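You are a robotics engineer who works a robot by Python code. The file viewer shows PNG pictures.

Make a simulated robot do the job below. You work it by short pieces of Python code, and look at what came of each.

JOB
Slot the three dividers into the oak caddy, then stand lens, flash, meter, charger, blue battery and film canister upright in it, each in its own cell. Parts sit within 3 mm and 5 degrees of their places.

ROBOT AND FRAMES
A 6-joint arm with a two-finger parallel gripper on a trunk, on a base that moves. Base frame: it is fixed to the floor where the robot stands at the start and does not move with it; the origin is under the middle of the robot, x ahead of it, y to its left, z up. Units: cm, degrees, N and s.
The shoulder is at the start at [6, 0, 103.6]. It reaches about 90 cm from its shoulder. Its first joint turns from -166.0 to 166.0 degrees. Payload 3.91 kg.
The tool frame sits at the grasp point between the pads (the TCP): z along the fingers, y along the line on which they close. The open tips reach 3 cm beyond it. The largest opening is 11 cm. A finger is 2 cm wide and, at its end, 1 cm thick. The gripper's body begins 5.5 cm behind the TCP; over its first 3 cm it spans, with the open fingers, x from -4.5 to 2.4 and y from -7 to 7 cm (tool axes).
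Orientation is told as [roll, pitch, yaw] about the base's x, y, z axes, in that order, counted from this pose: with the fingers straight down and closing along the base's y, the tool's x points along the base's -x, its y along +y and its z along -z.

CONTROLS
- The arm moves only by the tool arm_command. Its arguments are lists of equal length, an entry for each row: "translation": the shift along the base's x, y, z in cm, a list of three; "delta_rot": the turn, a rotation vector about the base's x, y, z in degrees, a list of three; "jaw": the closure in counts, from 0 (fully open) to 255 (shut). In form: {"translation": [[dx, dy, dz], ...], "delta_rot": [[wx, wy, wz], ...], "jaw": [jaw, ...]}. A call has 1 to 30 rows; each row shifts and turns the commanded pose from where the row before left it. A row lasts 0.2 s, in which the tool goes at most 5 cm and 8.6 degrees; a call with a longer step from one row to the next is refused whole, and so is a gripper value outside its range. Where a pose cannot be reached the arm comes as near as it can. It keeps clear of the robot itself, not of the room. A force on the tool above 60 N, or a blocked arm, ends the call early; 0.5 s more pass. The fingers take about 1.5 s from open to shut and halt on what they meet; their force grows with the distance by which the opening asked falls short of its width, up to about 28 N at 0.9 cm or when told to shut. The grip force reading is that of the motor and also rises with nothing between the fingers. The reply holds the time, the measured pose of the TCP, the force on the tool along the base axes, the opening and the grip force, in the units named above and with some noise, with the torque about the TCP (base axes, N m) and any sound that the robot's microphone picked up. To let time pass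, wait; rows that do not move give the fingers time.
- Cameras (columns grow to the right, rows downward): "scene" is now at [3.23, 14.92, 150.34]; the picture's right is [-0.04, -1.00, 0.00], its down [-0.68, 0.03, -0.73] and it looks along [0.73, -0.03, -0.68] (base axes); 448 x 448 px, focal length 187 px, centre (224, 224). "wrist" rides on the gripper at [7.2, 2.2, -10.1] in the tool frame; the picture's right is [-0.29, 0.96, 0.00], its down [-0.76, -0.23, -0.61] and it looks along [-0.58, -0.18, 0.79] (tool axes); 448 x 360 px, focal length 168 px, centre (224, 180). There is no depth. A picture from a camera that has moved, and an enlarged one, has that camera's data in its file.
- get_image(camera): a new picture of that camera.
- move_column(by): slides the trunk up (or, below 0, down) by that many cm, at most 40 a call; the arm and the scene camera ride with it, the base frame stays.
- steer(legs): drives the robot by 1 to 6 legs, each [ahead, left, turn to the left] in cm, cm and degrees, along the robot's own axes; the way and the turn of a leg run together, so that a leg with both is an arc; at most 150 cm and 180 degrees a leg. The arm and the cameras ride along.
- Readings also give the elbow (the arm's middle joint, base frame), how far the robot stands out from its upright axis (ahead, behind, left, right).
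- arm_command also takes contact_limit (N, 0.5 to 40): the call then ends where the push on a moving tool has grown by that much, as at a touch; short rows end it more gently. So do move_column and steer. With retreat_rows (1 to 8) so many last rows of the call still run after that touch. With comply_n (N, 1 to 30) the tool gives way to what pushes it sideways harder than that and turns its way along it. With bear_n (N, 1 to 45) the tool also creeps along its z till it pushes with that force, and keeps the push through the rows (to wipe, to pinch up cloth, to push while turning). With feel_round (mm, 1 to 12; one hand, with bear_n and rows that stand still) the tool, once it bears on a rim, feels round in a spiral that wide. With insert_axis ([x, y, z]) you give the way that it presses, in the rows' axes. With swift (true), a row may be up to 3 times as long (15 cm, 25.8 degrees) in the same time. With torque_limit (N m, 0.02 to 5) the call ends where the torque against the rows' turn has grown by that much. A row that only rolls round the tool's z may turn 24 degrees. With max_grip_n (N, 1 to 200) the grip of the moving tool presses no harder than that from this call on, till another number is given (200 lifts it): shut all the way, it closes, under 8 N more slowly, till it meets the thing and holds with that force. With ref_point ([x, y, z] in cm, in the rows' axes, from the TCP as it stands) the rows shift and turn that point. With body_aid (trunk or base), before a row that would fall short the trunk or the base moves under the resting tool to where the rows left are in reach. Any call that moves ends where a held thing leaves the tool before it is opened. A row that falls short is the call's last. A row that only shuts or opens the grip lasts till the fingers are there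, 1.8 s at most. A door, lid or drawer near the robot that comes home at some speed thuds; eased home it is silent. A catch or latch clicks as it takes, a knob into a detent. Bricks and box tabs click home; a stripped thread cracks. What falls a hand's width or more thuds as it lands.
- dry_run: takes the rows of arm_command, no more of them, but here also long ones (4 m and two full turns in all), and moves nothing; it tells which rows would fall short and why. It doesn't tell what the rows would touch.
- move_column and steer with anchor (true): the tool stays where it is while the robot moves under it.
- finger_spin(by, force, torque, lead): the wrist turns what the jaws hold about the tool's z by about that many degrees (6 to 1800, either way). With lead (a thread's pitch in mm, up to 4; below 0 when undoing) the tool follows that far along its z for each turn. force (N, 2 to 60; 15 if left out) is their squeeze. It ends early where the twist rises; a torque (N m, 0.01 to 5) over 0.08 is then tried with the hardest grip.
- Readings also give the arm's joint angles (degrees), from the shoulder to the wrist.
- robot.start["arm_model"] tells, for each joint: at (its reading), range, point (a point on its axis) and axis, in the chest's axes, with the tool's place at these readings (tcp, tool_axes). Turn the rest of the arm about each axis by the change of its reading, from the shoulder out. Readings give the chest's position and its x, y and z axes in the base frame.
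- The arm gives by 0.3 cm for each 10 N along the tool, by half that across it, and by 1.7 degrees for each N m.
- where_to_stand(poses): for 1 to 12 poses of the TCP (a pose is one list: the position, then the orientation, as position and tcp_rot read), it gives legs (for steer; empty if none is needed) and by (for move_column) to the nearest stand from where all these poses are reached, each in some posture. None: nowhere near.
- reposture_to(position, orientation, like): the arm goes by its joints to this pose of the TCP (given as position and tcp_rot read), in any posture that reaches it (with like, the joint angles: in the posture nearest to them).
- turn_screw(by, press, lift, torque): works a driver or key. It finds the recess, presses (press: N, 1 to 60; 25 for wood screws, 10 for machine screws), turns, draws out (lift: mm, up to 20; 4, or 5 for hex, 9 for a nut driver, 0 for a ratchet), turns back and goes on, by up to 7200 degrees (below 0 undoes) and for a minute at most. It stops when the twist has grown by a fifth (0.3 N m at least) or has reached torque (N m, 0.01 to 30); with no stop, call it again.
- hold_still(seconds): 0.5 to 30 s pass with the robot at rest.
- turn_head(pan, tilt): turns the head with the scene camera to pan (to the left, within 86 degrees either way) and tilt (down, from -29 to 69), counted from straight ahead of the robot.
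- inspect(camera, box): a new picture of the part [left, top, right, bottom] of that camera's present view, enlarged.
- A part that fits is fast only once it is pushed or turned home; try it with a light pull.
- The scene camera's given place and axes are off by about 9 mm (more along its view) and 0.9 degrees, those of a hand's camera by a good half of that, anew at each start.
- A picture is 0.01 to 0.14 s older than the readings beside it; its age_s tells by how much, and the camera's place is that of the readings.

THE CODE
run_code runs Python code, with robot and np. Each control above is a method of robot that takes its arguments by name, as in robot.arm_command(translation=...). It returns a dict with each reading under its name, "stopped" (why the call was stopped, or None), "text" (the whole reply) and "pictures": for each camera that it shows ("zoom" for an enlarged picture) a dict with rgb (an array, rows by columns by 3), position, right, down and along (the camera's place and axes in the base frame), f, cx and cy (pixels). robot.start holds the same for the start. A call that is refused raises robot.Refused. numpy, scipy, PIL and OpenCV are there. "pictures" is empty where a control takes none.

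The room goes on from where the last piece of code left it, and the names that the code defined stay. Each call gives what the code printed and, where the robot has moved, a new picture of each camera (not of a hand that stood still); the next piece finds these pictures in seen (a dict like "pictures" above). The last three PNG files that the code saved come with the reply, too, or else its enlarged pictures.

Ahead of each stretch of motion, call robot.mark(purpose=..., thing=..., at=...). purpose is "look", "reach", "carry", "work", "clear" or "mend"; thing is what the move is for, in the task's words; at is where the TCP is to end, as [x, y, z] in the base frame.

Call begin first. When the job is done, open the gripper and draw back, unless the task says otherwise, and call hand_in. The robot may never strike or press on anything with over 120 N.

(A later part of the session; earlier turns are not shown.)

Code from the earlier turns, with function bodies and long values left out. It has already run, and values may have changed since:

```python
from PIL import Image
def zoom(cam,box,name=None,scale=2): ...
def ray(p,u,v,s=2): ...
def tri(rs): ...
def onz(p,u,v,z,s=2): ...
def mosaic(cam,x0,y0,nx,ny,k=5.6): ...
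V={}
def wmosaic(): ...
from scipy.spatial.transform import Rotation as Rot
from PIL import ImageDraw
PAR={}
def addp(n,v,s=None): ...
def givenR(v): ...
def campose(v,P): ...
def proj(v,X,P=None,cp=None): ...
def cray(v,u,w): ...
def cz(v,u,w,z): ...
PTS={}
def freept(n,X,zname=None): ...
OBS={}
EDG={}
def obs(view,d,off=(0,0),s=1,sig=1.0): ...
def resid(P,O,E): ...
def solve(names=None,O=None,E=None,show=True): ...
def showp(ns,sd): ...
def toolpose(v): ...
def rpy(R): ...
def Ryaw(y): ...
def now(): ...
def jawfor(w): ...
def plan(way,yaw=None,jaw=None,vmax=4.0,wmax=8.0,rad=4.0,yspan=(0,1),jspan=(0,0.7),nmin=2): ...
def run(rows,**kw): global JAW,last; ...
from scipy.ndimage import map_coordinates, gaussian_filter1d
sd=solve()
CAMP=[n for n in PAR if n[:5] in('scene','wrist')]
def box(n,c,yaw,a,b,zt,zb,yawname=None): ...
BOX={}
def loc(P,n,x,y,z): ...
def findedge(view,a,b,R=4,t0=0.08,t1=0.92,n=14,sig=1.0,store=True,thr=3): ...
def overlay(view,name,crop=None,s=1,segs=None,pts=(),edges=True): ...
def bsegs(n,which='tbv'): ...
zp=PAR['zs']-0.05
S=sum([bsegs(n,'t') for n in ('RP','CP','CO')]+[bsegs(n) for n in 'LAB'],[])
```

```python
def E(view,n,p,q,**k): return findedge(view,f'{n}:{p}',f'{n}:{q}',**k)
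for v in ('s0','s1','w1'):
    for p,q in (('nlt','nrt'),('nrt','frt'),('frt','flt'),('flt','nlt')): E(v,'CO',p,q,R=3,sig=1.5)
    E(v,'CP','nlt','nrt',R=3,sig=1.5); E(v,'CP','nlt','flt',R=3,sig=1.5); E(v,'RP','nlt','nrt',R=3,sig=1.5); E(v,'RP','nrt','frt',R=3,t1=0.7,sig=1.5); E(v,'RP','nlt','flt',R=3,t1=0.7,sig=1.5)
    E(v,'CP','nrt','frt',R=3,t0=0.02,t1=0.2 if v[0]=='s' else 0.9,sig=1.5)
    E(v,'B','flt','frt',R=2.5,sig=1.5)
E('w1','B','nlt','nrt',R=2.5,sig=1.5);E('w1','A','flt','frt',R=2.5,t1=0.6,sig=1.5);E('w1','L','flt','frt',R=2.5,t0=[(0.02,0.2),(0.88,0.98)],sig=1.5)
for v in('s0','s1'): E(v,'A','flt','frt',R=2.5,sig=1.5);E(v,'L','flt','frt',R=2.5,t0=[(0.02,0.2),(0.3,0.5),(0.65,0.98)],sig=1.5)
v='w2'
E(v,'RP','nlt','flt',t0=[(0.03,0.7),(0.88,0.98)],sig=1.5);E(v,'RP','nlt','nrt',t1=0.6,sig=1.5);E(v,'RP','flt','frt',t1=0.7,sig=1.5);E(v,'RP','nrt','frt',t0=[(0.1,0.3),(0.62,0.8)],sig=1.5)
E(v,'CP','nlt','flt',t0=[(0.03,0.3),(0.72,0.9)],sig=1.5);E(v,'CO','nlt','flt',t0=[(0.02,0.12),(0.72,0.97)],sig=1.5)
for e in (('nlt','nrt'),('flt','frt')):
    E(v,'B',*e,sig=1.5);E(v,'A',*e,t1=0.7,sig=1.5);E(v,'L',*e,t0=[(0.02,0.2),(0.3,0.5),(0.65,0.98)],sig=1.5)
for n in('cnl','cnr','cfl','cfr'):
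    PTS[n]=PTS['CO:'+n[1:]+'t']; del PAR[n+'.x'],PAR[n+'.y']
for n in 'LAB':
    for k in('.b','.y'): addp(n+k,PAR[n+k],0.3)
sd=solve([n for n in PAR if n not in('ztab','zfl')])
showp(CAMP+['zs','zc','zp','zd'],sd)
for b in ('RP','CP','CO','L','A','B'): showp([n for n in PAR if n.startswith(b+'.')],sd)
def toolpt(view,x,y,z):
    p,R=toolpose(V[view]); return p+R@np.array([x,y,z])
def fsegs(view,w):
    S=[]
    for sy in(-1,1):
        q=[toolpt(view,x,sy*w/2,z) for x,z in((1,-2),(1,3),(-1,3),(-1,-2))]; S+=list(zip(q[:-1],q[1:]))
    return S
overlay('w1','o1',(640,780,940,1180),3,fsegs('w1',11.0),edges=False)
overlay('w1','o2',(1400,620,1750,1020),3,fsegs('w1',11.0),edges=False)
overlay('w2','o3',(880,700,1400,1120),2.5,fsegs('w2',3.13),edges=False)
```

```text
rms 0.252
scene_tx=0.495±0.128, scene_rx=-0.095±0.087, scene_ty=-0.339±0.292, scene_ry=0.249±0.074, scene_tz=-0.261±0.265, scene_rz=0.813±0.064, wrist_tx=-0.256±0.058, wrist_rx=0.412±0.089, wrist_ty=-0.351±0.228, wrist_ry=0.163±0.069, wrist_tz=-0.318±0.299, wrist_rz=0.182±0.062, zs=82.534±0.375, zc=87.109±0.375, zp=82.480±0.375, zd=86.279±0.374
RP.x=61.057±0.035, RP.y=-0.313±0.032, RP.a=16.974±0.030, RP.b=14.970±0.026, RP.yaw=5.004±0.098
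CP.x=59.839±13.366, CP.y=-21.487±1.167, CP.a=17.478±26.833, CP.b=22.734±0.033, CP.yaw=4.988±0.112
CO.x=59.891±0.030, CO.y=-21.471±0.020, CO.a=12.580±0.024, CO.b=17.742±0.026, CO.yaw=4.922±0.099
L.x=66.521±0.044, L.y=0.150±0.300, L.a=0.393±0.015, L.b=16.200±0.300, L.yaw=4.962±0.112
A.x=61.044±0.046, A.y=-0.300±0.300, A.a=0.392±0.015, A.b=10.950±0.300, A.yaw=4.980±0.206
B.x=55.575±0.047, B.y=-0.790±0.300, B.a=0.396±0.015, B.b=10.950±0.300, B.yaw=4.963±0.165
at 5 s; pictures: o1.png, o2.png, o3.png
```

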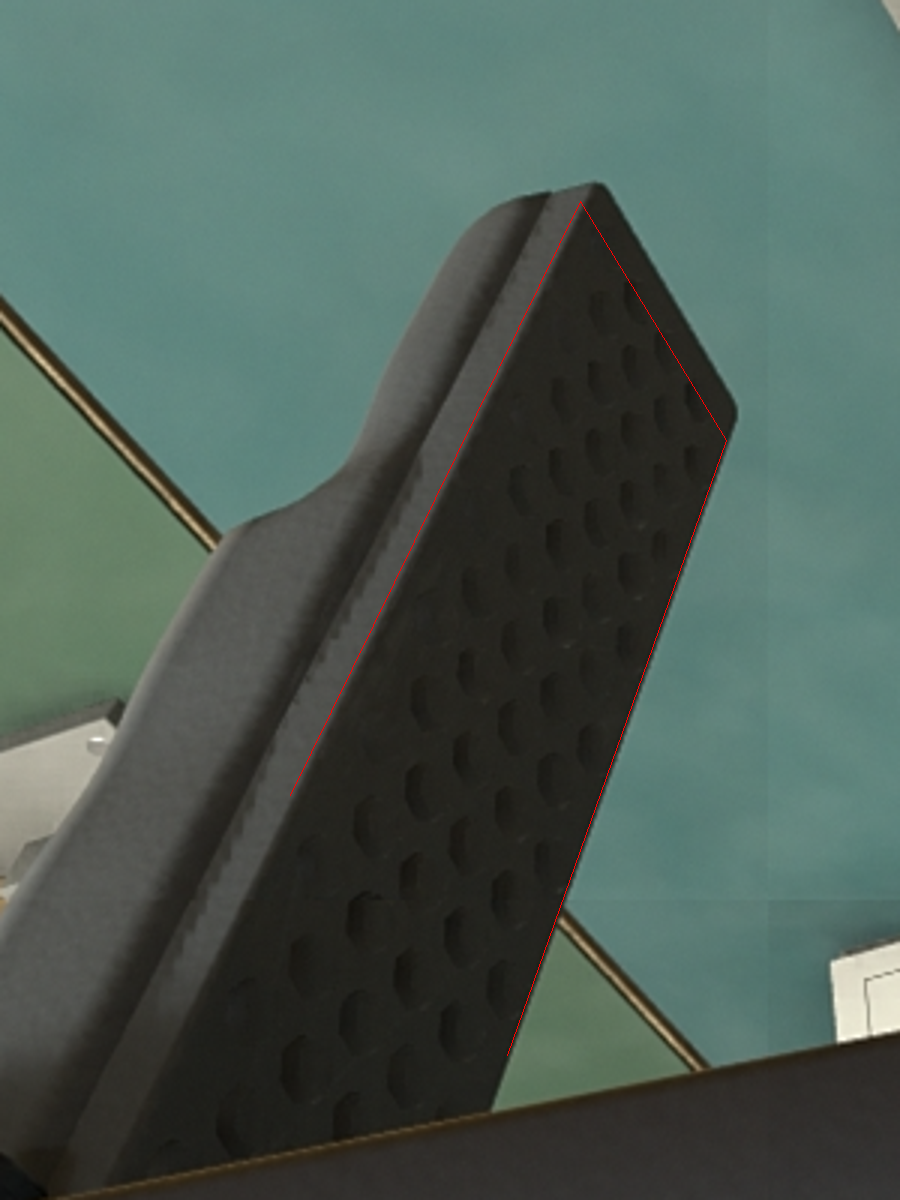

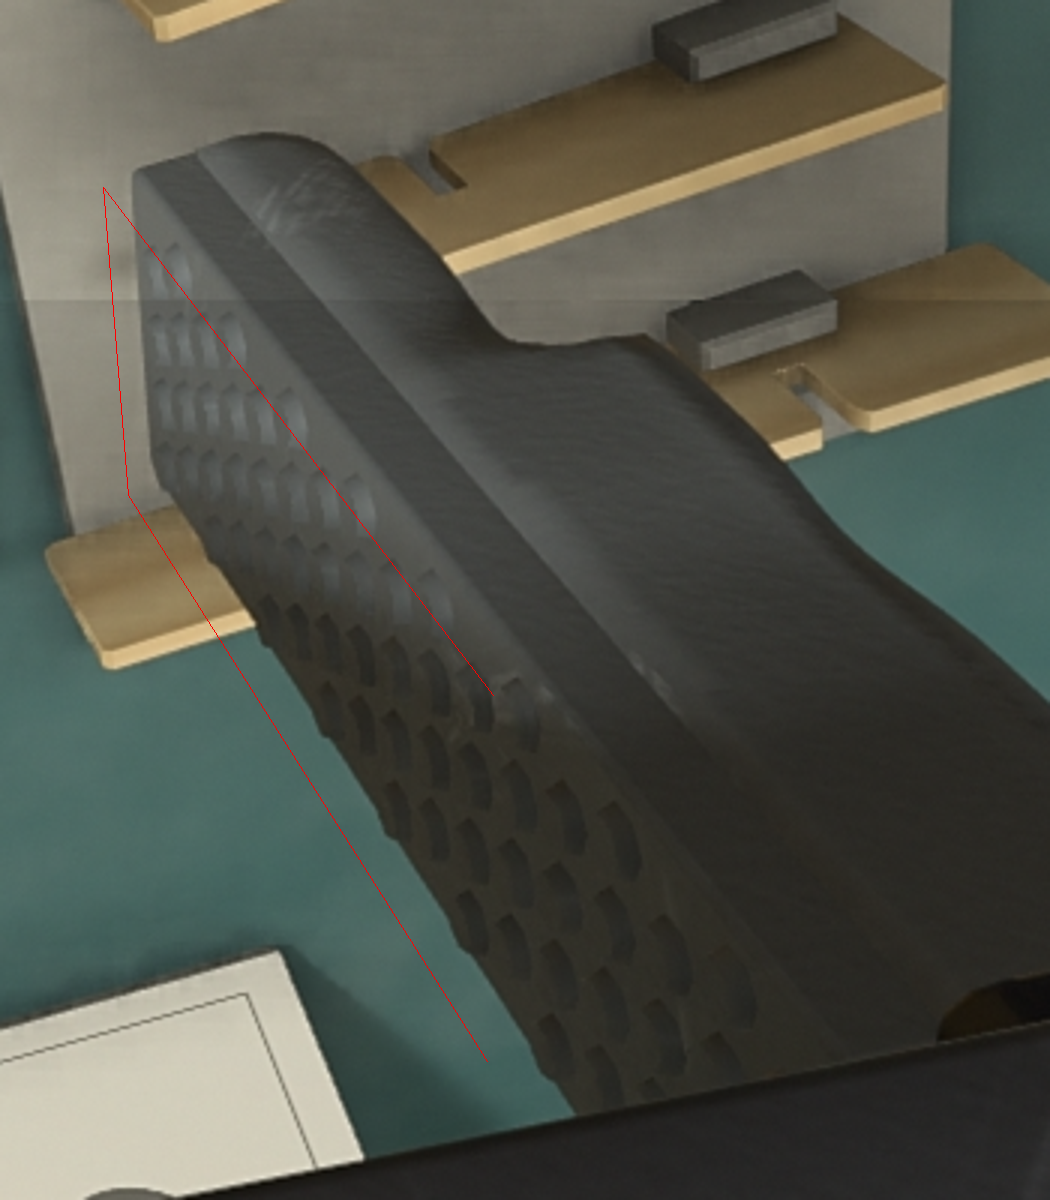

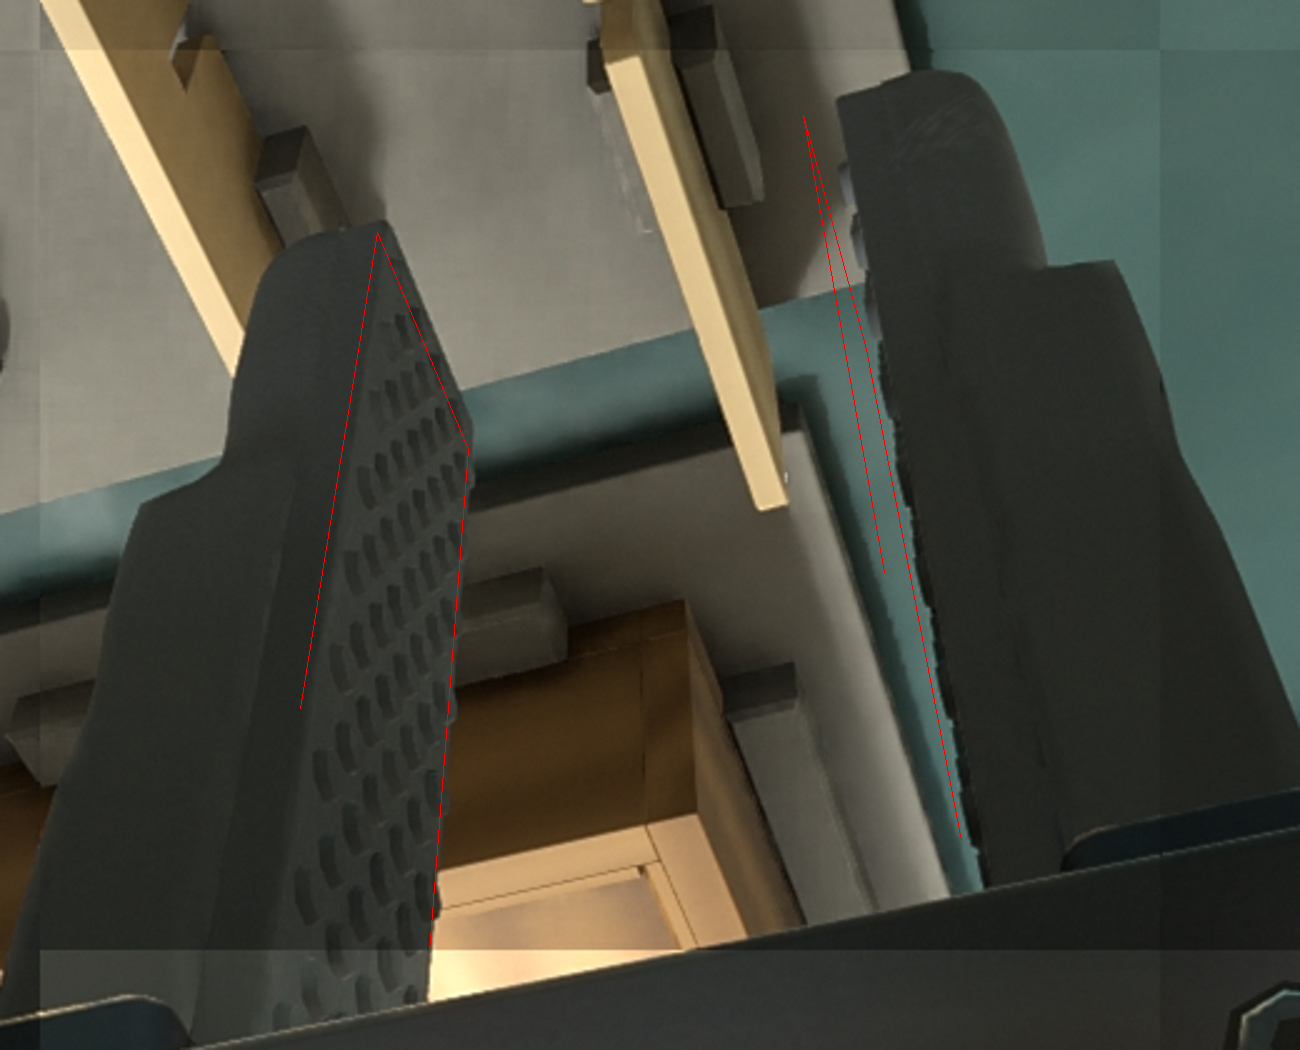

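```python
addp('CP.a',17.5,0.1)
addp('fw',1.0,0.05);addp('fz',3.0,0.05);addp('fg',0.0,0.1)
for a in 'xyz': addp('o'+a,0,0.04)
def tpose(view):
    v=V[view]
    if '_tp' not in v: v['_tp']=toolpose(v)
    return v['_tp']
def tpt(P,view,x,y,z):
    p,R=tpose(view); return p+R@np.array([x+P['ox'],y+P['oy'],z+P['oz']])
def fing(view,w,sx,sy,uv,off,s):
    n=f'F{view}{sx}{sy}'
    PTS[n]=lambda P:tpt(P,view,sx*P['fw'],sy*(w/2+P['fg']),P['fz'])
    obs(view,{n:uv},off,s,sig=1.5)
fing('w1',11.0,1,-1,(600,179),(640,780),3);fing('w1',11.0,-1,-1,(740,410),(640,780),3)
fing('w1',11.0,1,1,(131,171),(1400,620),3);fing('w1',11.0,-1,1,(154,478),(1400,620),3)
fing('w2',3.13,1,-1,(385,218),(880,700),2.5);fing('w2',3.13,-1,-1,(474,430),(880,700),2.5);fing('w2',3.13,1,1,(836,98),(880,700),2.5)
sd=solve([n for n in PAR if n not in('ztab','zfl')])
showp(CAMP+['zs','zc','zp','zd','fw','fz','fg','ox','oy','oz'],sd)
for b in ('RP','CO','L','A','B'): showp([n for n in PAR if n.startswith(b+'.')],sd)
for (k,n),o in OBS.items():
    if n[0]=='F': print(n,proj(k,PTS[n](PAR))-o[:2])
overlay('w1','o1',(910,570,1370,960),3.5,edges=False)
overlay('s1','o2',(1075,555,1345,775),6,edges=False)
overlay('w2','o3',(950,280,1250,930),2.5,bsegs('L','t')[1::2],edges=False)
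```

```text
rms 0.277
scene_tx=0.494±0.119, scene_rx=-0.049±0.085, scene_ty=-0.403±0.150, scene_ry=0.233±0.072, scene_tz=-0.505±0.100, scene_rz=0.729±0.060, wrist_tx=-0.362±0.042, wrist_rx=0.427±0.081, wrist_ty=-0.183±0.056, wrist_ry=0.287±0.052, wrist_tz=-0.552±0.081, wrist_rz=0.090±0.055, zs=82.797±0.092, zc=87.368±0.091, zp=82.741±0.088, zd=86.549±0.087, fw=0.988±0.014, fz=3.005±0.050, fg=0.103±0.020, ox=-0.017±0.034, oy=0.052±0.028, oz=0.003±0.040
RP.x=60.993±0.027, RP.y=-0.306±0.026, RP.a=16.982±0.028, RP.b=14.984±0.023, RP.yaw=5.146±0.088
CO.x=59.874±0.027, CO.y=-21.485±0.018, CO.a=12.588±0.023, CO.b=17.756±0.024, CO.yaw=5.035±0.094
L.x=66.458±0.038, L.y=0.150±0.300, L.a=0.394±0.015, L.b=16.200±0.300, L.yaw=5.105±0.103
A.x=60.978±0.039, A.y=-0.300±0.300, A.a=0.393±0.015, A.b=10.950±0.300, A.yaw=5.121±0.200
B.x=55.508±0.041, B.y=-0.790±0.300, B.a=0.396±0.015, B.b=10.950±0.300, B.yaw=5.101±0.158
Fw11-1 [-0.22  0.98]
Fw1-1-1 [-0.14  2.14]
Fw111 [-0.26 -0.87]
Fw1-11 [-0.65 -2.86]
Fw21-1 [0.56 0.36]
Fw2-1-1 [0.09 0.6 ]
Fw211 [-0.8  -0.44]
at 5 s; pictures: o1.png, o2.png, o3.png
```

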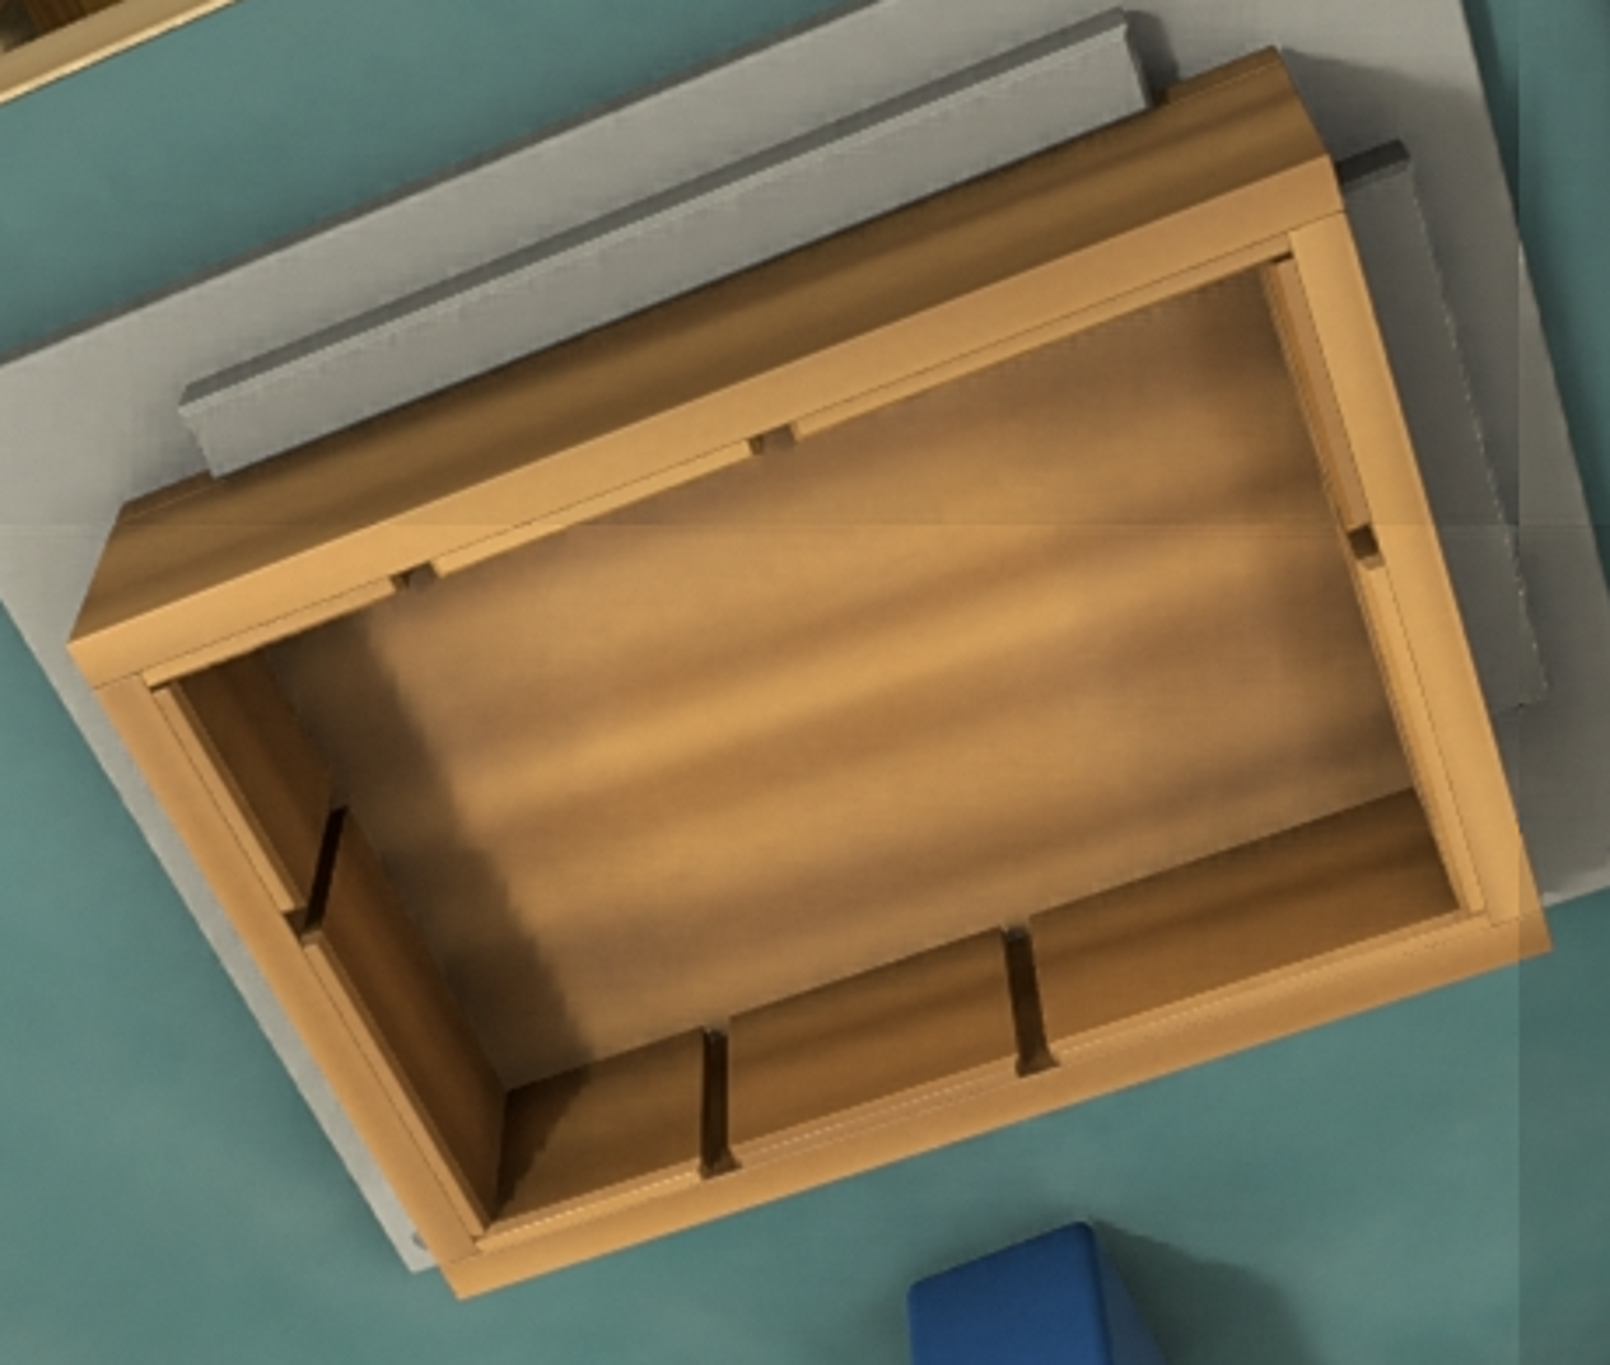

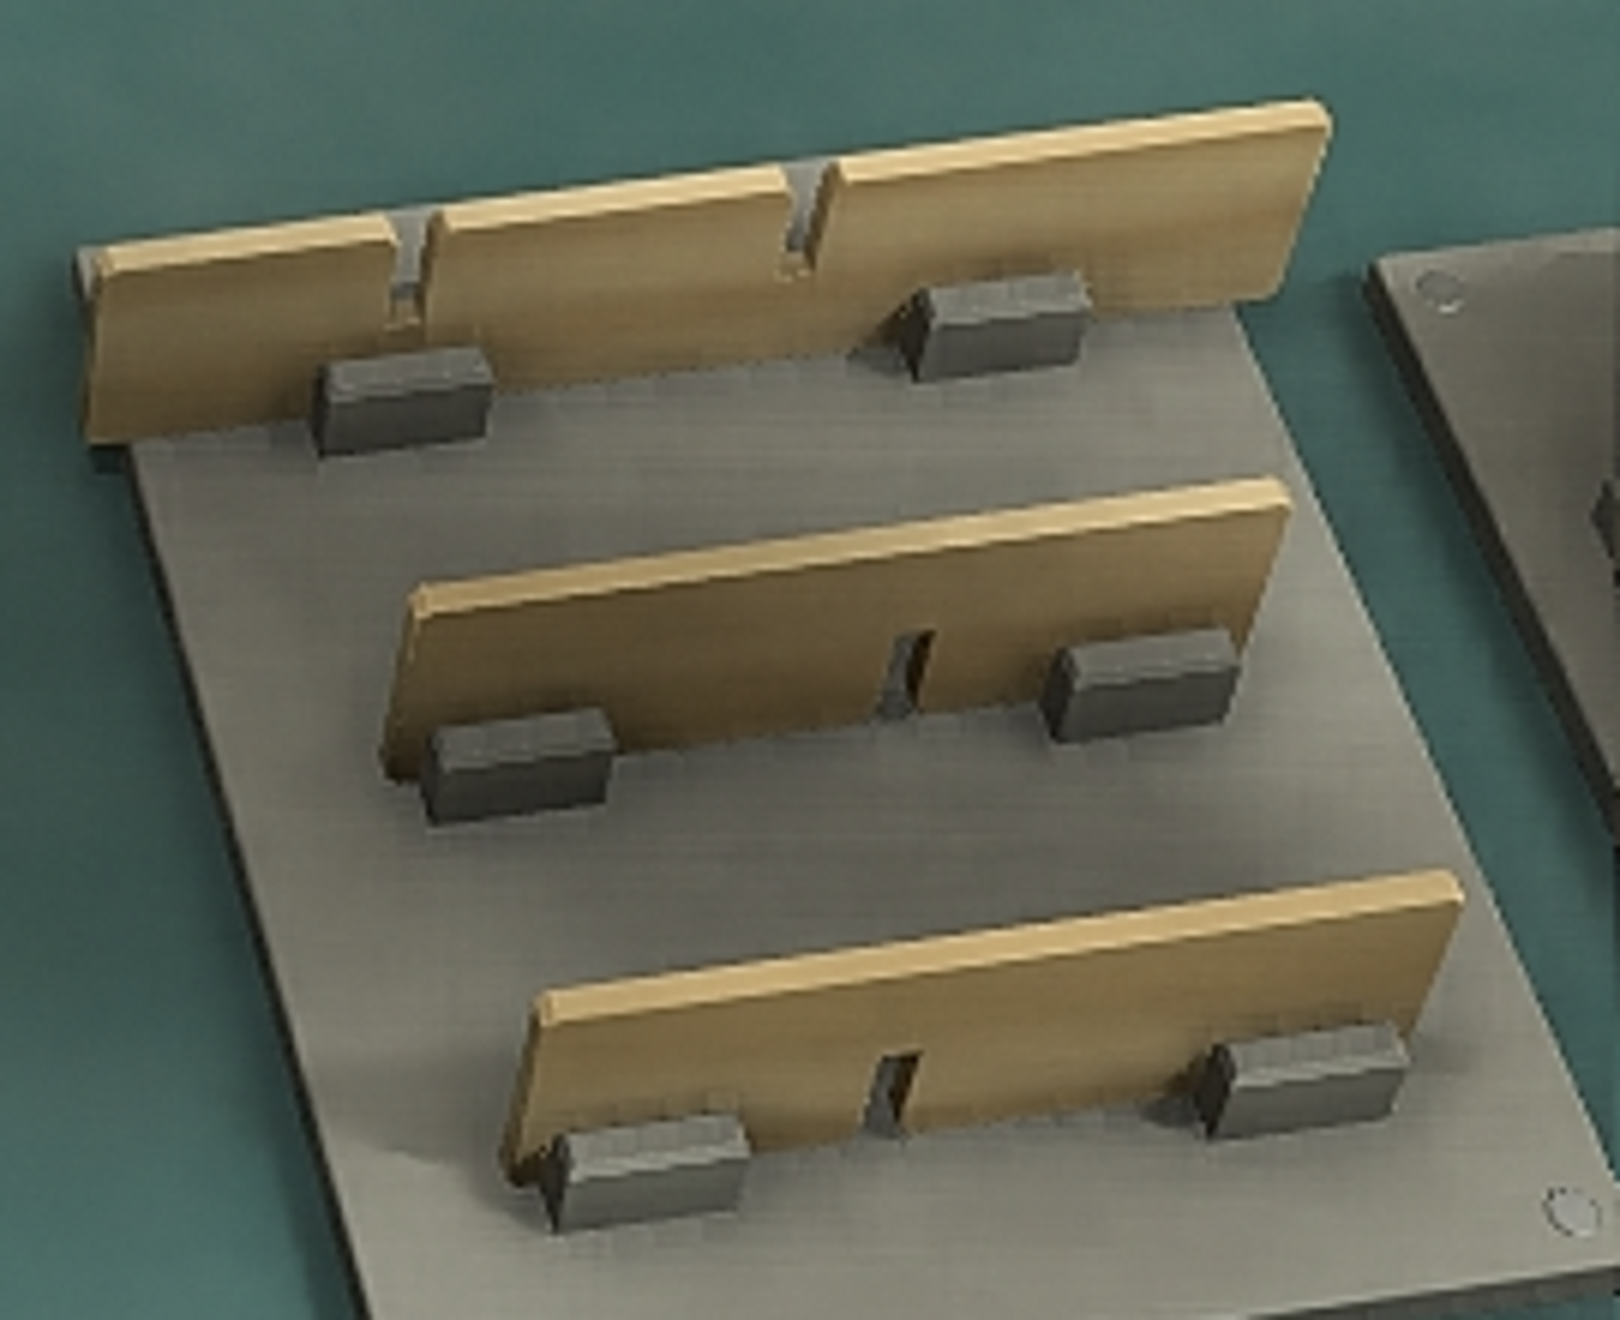

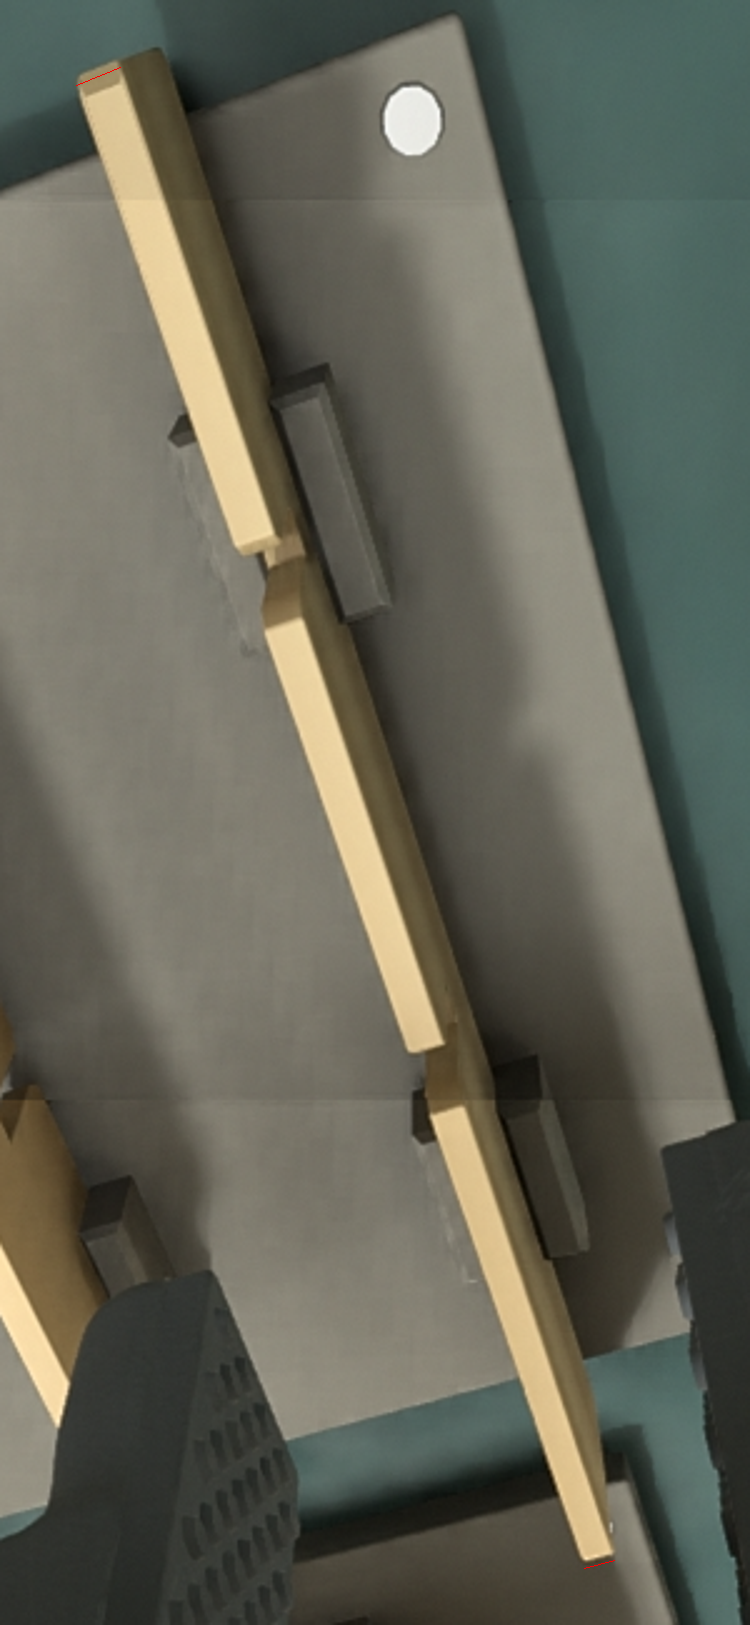

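```python
def toloc(n,X):
    t=np.radians(PAR[BOX[n][0]]);c,s=np.cos(t),np.sin(t);dx,dy=X[0]-PAR[n+'.x'],X[1]-PAR[n+'.y']
    return np.array([c*dx+s*dy,-s*dx+c*dy,X[2]])
def px(uv,off,s): return uv[0]/s+off[0],uv[1]/s+off[1]
for n,uv in dict(wnl=(1288,231),wnr=(139,674),wfl=(1492,925),wfr=(475,1258),inl=(1270,265),inr=(176,683),ifl=(1459,911),ifr=(492,1225),
   l0=(1366,523),l1=(1382,564),r0=(282,916),r1=(301,947),n1a=(750,438),n1b=(793,422),n2a=(389,578),n2b=(430,562),f1a=(1016,1077),f1b=(1059,1064),f2a=(701,1179),f2b=(742,1166)).items():
    print(n,toloc('CO',cz('w1',*px(uv,(910,570),3.5),PAR['zc']-(0 if n[0]=='w' else 0.03))))
def onplane(view,uv,X0,nrm):
    o,d=cray(view,*uv); return o+d*((X0-o)@nrm)/(d@nrm)
def axes(n):
    t=np.radians(PAR[BOX[n][0]]); return np.array([np.cos(t),np.sin(t),0]),np.array([-np.sin(t),np.cos(t),0])
ex,ey=axes('CO')
for uv in((507,1090),(702,1027),(730,1018),(1002,925),(1030,916),(1408,789)): print('floor',toloc('CO',onplane('w1',px(uv,(910,570),3.5),loc(PAR,'CO',5.28,0,0),ex)))
for uv in((104,89),(259,541),(284,624),(427,1048),(448,1111),(598,1558)): print('L',toloc('L',cz('w2',*px(uv,(950,280),2.5),PAR['zd'])))
for n,l in (('L',((95,360),(1305,212),(404,328),(794,278))),('A',((405,700),(1270,580),(915,632))),('B',((528,1090),(1440,970),(903,1055)))):
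    for uv in l: print(n,toloc(n,onplane('s1',px(uv,(1075,555),6),loc(PAR,n,-0.2,0,0),axes(n)[0])))
for n in 'LAB': print(toloc('RP',loc(PAR,n,0,0,0)))
```

```text
wnl [-5.56  8.14 87.37]
wnr [-5.51 -8.18 87.37]
wfl [ 5.52  8.14 87.37]
wfr [ 5.6  -8.28 87.37]
inl [-5.21  7.81 87.34]
inr [-5.19 -7.79 87.34]
ifl [ 5.12  7.75 87.34]
ifr [ 5.12 -7.76 87.34]
l0 [-1.34  8.05 87.34]
l1 [-0.68  8.09 87.34]
r0 [-1.25 -8.18 87.34]
r1 [-0.67 -8.17 87.34]
n1a [-5.53  0.88 87.34]
n1b [-5.53  1.48 87.34]
n2a [-5.51 -4.37 87.34]
n2b [-5.51 -3.76 87.34]
f1a [ 5.51  0.81 87.34]
f1b [ 5.53  1.49 87.34]
f2a [ 5.51 -4.36 87.34]
f2b [ 5.52 -3.68 87.34]
floor [ 5.28 -7.83 83.45]
floor [ 5.28 -4.27 83.53]
floor [ 5.28 -3.77 83.54]
floor [ 5.28  0.97 83.49]
floor [ 5.28  1.45 83.5 ]
floor [ 5.28  7.68 83.5 ]
L [ 0.01  8.01 86.55]
L [ 0.03  4.41 86.55]
L [ 0.01  3.66 86.55]
L [ 0.01 -0.8  86.55]
L [ 0.01 -1.56 86.55]
L [ 0.   -7.98 86.55]
L [-0.2   8.11 84.72]
L [-0.2  -8.05 84.67]
L [-0.2   4.03 84.58]
L [-0.2  -1.15 84.61]
A [-0.2   5.46 84.74]
A [-0.2  -5.51 84.9 ]
A [-0.2  -0.98 84.77]
B [-0.2   5.5  85.09]
B [-0.2  -5.51 84.97]
B [-0.2   0.96 84.71]
[ 5.48 -0.04  0.  ]
[-0.01  0.01  0.  ]
[-5.51  0.01  0.  ]
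at 5 s; pictures: none, as the robot has not moved
```

```python
def tcpfor(X,yaw): return np.array(X,float)-Ryaw(yaw)@np.array([PAR['ox'],PAR['oy'],PAR['oz']])
yg=PAR['L.yaw']-90; g=tcpfor(loc(PAR,'L',0,0.1,87.35),yg); print(g,yg)
robot.mark(purpose='reach',thing='long divider',at=g.tolist())
run(plan([g],yaw=yg,vmax=2.5))
V['w3']=wmosaic()
overlay('w3','o1',(400,0,1900,1200),1,sum([bsegs(n,'t') for n in 'LAB'],[]))
```

```text
[66.4   0.26 87.35] -84.89451645256594
6 rows; t 6.9 stopped None | pos [66.27  0.45 87.23] [ -0.07   0.17 -84.8 ] | read [66.13, 0.49, 87.22] [-0.1, 0.3, -84.7] F [0.8, 0.4, -0.5] T [-0.04, 0.0, -0.02] open 3.13 grip 0.0
    joints allow a turn about the tool's z of: [90.0, -250.0]
at 7 s; pictures: scene, wrist, o1.png
```

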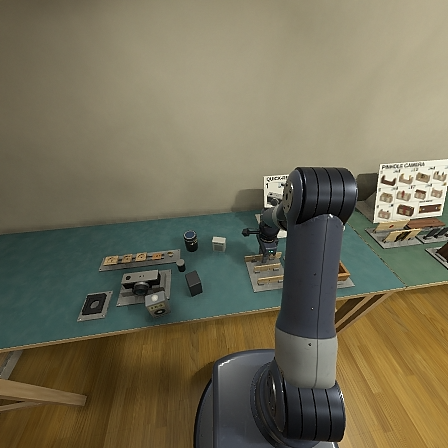

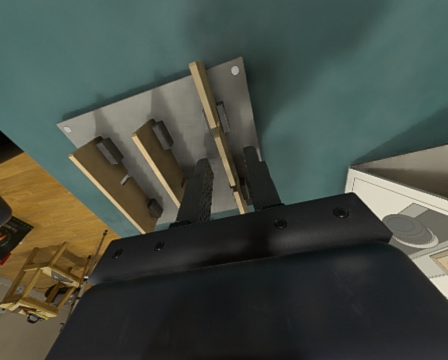

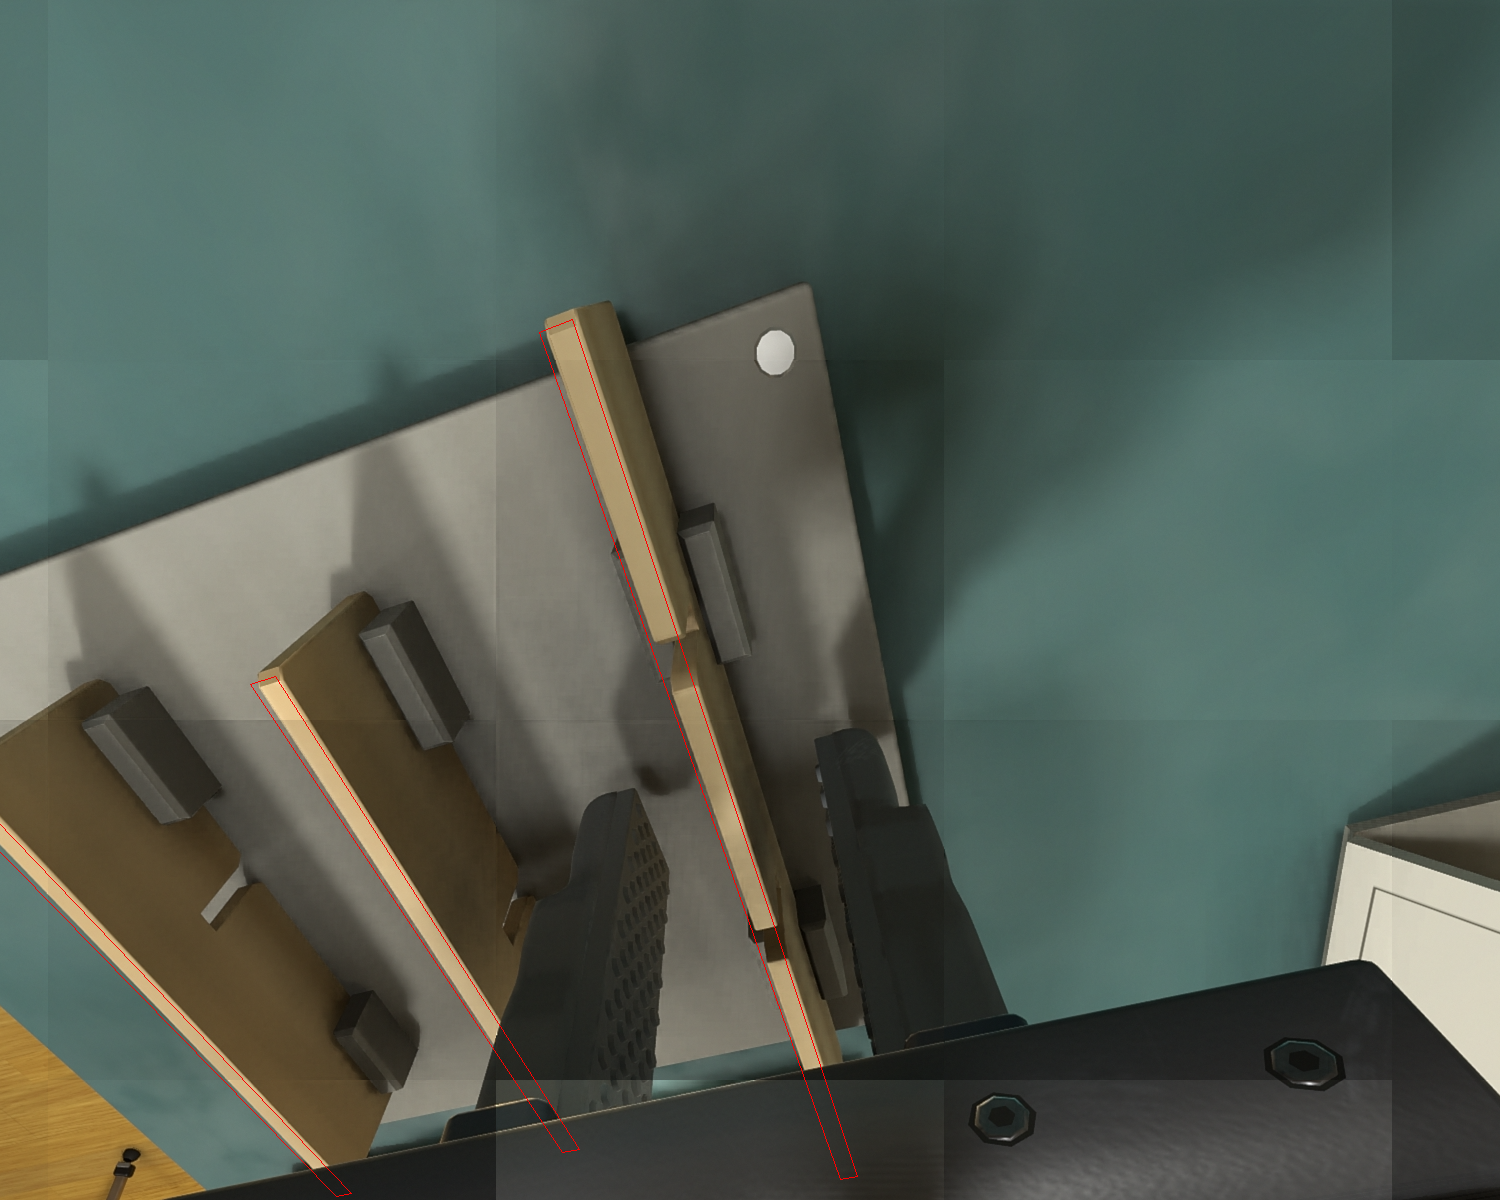

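```python
def rackedges(v,R):
    E(v,'RP','nlt','flt',t0=[(0.03,0.7),(0.88,0.98)],sig=1.5,R=R);E(v,'RP','flt','frt',t1=0.45,sig=1.5,R=R)
    for e in (('nlt','nrt'),('flt','frt')):
        E(v,'B',*e,t1=0.8,sig=1.5,R=R);E(v,'A',*e,t1=0.6,sig=1.5,R=R);E(v,'L',*e,t0=[(0.02,0.2),(0.3,0.5),(0.62,0.72)],sig=1.5,R=R)
rackedges('w3',11)
freept('rfl',cz('w2',714.5+400,327.5,PAR['zs']),'zs')
obs('w2',dict(rfl=(413,120)),(950,280),2.5); obs('w3',dict(rfl=(775,353),BL=(1346,840)),(400,0))
FREE=lambda:[n for n in PAR if n not in('ztab','zfl')]
sd=solve(FREE()); rackedges('w3',4); sd=solve(FREE())
showp(CAMP+['zs','zc','zp','zd','fw','fz','fg','ox','oy','oz'],sd)
for b in ('RP','CO','L','A','B'): showp([n for n in PAR if n.startswith(b+'.')],sd)
def report(views=None):
    r=resid(PAR,OBS,EDG); d={}
    for key,x in zip(list(OBS)+list(EDG),r): d.setdefault(key[0],[]).append((key[1:],x))
    for k,l in d.items():
        if views and k not in views: continue
        print(k,'rms',np.sqrt(np.mean(np.concatenate([x for _,x in l])**2)).round(2),[(n,x.round(1).tolist() if len(n)==1 else round(float(np.median(x)),1)) for n,x in l if np.median(np.abs(x))>1.2])
report()
print(toloc('L',tpt(PAR,'w3',0,0,2)))
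```

```text
rms 0.328
rms 0.328
scene_tx=0.344±0.112, scene_rx=-0.166±0.081, scene_ty=-0.509±0.149, scene_ry=0.280±0.071, scene_tz=-0.627±0.093, scene_rz=0.806±0.056, wrist_tx=-0.480±0.034, wrist_rx=0.666±0.039, wrist_ty=-0.135±0.051, wrist_ry=0.396±0.043, wrist_tz=-0.597±0.073, wrist_rz=0.199±0.051, zs=82.703±0.088, zc=87.265±0.086, zp=82.659±0.084, zd=86.471±0.084, fw=0.989±0.014, fz=3.010±0.050, fg=0.115±0.019, ox=0.023±0.031, oy=-0.013±0.025, oz=0.007±0.040
RP.x=60.948±0.023, RP.y=-0.219±0.018, RP.a=17.064±0.019, RP.b=15.035±0.019, RP.yaw=5.057±0.073
CO.x=59.780±0.018, CO.y=-21.471±0.017, CO.a=12.601±0.022, CO.b=17.783±0.022, CO.yaw=4.918±0.091
L.x=66.411±0.036, L.y=0.150±0.300, L.a=0.391±0.008, L.b=16.200±0.300, L.yaw=5.035±0.080
A.x=60.908±0.036, A.y=-0.300±0.300, A.a=0.395±0.009, A.b=10.950±0.300, A.yaw=5.083±0.142
B.x=55.440±0.037, B.y=-0.790±0.300, B.a=0.397±0.010, B.b=10.950±0.300, B.yaw=5.081±0.126
s0 rms 0.33 [(('cnl',), [2.2, 1.5])]
s1 rms 0.29 [(('cnr',), [1.9, 0.9])]
w1 rms 0.37 [(('Fw1-11',), [-0.5, -2.3])]
wc0 rms 1.12 [(('cnr',), [-1.9, 0.7])]
w2 rms 0.33 []
w3 rms 0.23 []
[-0.13  0.34 85.22]
at 7 s; pictures: none, as the robot has not moved
```

```python
ex,ey=axes('L')
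d=0.13*ex-0.15*ey
run(dict(translation=[d.tolist(),[0,0,0]],delta_rot=[[0,-0.1,-0.1],[0,0,0]],jaw=[205,255]))
V['w4']=wmosaic()
overlay('w4','o1',(400,200,1700,1200),1,sum([bsegs(n,'t') for n in ('L','A','B','RP')],[]))
```

```text
2 rows; t 7.8 stopped None | pos [66.42  0.34 87.14] [ -0.18   0.28 -84.65] | read [66.38, 0.47, 87.12] [-0.1, 0.3, -84.7] F [0.0, -0.5, -0.7] T [0.02, -0.03, 0.03] open 0.32 grip 28.8
    joints allow a turn about the tool's z of: [90.0, -250.0]
at 8 s; pictures: scene, wrist, o1.png
```

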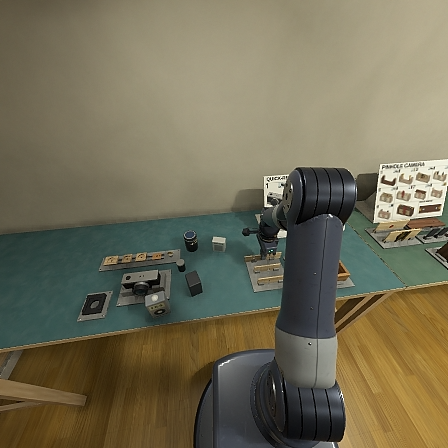

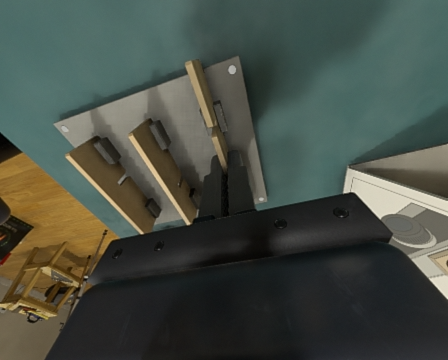

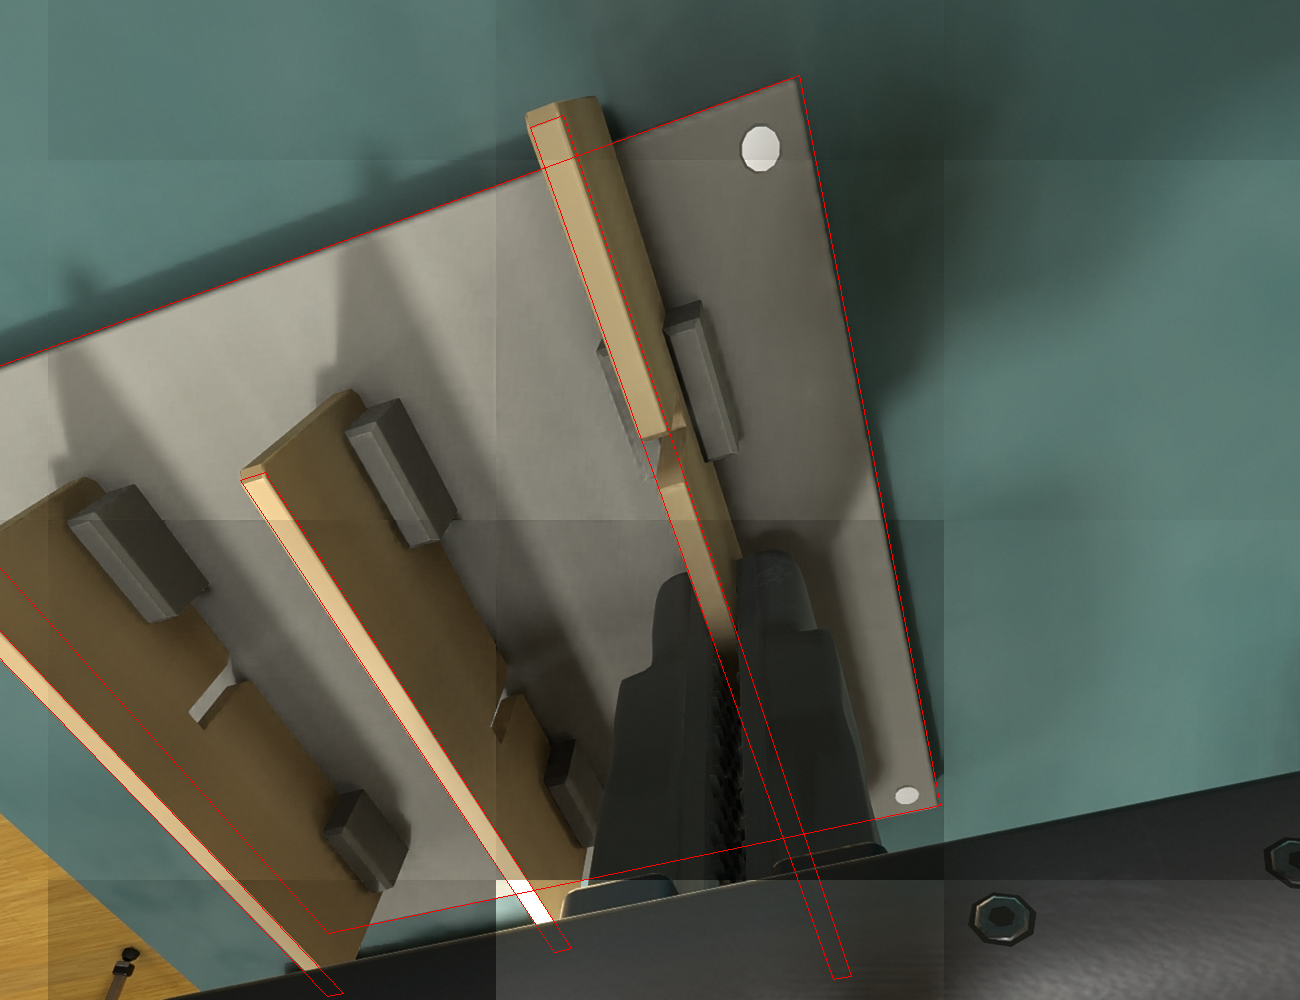

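```python
for n,x in (('L',5.5),('A',0),('B',-5.5)):
    addp(n+'.y',loc(PAR,'RP',x,0,0)[1],0.1)
def grab(n,view,zb):
    p,R=tpose(view); Ro=Rot.from_euler('z',PAR[BOX[n][0]],degrees=True).as_matrix()
    return R.T@(loc(PAR,n,0,0,zb)-p),R.T@Ro
Ht,HR=grab('L','w4',PAR['zp']); print(Ht,HR)
yp=PAR['CO.yaw']+90
tgt=loc(PAR,'CO',-0.97,0,PAR['zc']+1.3)-Ryaw(yp)@Ht; print(tgt)
p,_=now()
rows=plan([[p[0],p[1],95],[tgt[0],tgt[1],95.5],tgt],yaw=yp,yspan=(0.19,0.93),rad=3,wmax=8.5,vmax=3.5)
print(len(rows['jaw']),robot.dry_run(**rows)['text'])
robot.mark(purpose='carry',thing='long divider',at=(tgt-[0,0,5.1]).tolist())
run(rows)
V['w5']=wmosaic(); V['s5']=mosaic('scene',250,190,2,2)
def slots():
    zc=PAR['zc'];S=[]
    for d in(-0.24,0.24):
        for s in(-1,1):
            S.append((loc(PAR,'CO',-0.97+d,s*7.8,zc),loc(PAR,'CO',-0.97+d,s*8.18,zc)))
            for y in(1.18,-4.04): S.append((loc(PAR,'CO',s*5.2,y+d,zc),loc(PAR,'CO',s*5.55,y+d,zc)))
    return S
overlay('w5','o1',(400,100,1900,1200),1,sum([bsegs(n,'t') for n in ('CO','CP')],[])+slots())
overlay('s5','o2',(100,100,700,700),2,sum([bsegs(n,'t') for n in ('CO','CP')],[]))
```

```text
[-0.1  -0.01  4.48] [[-0.01  1.    0.  ]
 [ 1.    0.01 -0.  ]
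 [-0.    0.   -1.  ]]
[ 58.82 -21.65  93.05]
26 every row is in reach
26 rows; t 13.5 stopped None | pos [ 58.86 -21.69  93.05] [ 0.23 -0.13 94.67] | read [58.87, -21.62, 93.12] [0.2, -0.1, 94.5] F [0.7, -0.6, -0.7] T [0.03, 0.02, -0.02] open 0.32 grip 28.5
    joints allow a turn about the tool's z of: [300.0, -40.0]
at 13 s; pictures: scene, wrist, o1.png, o2.png
```

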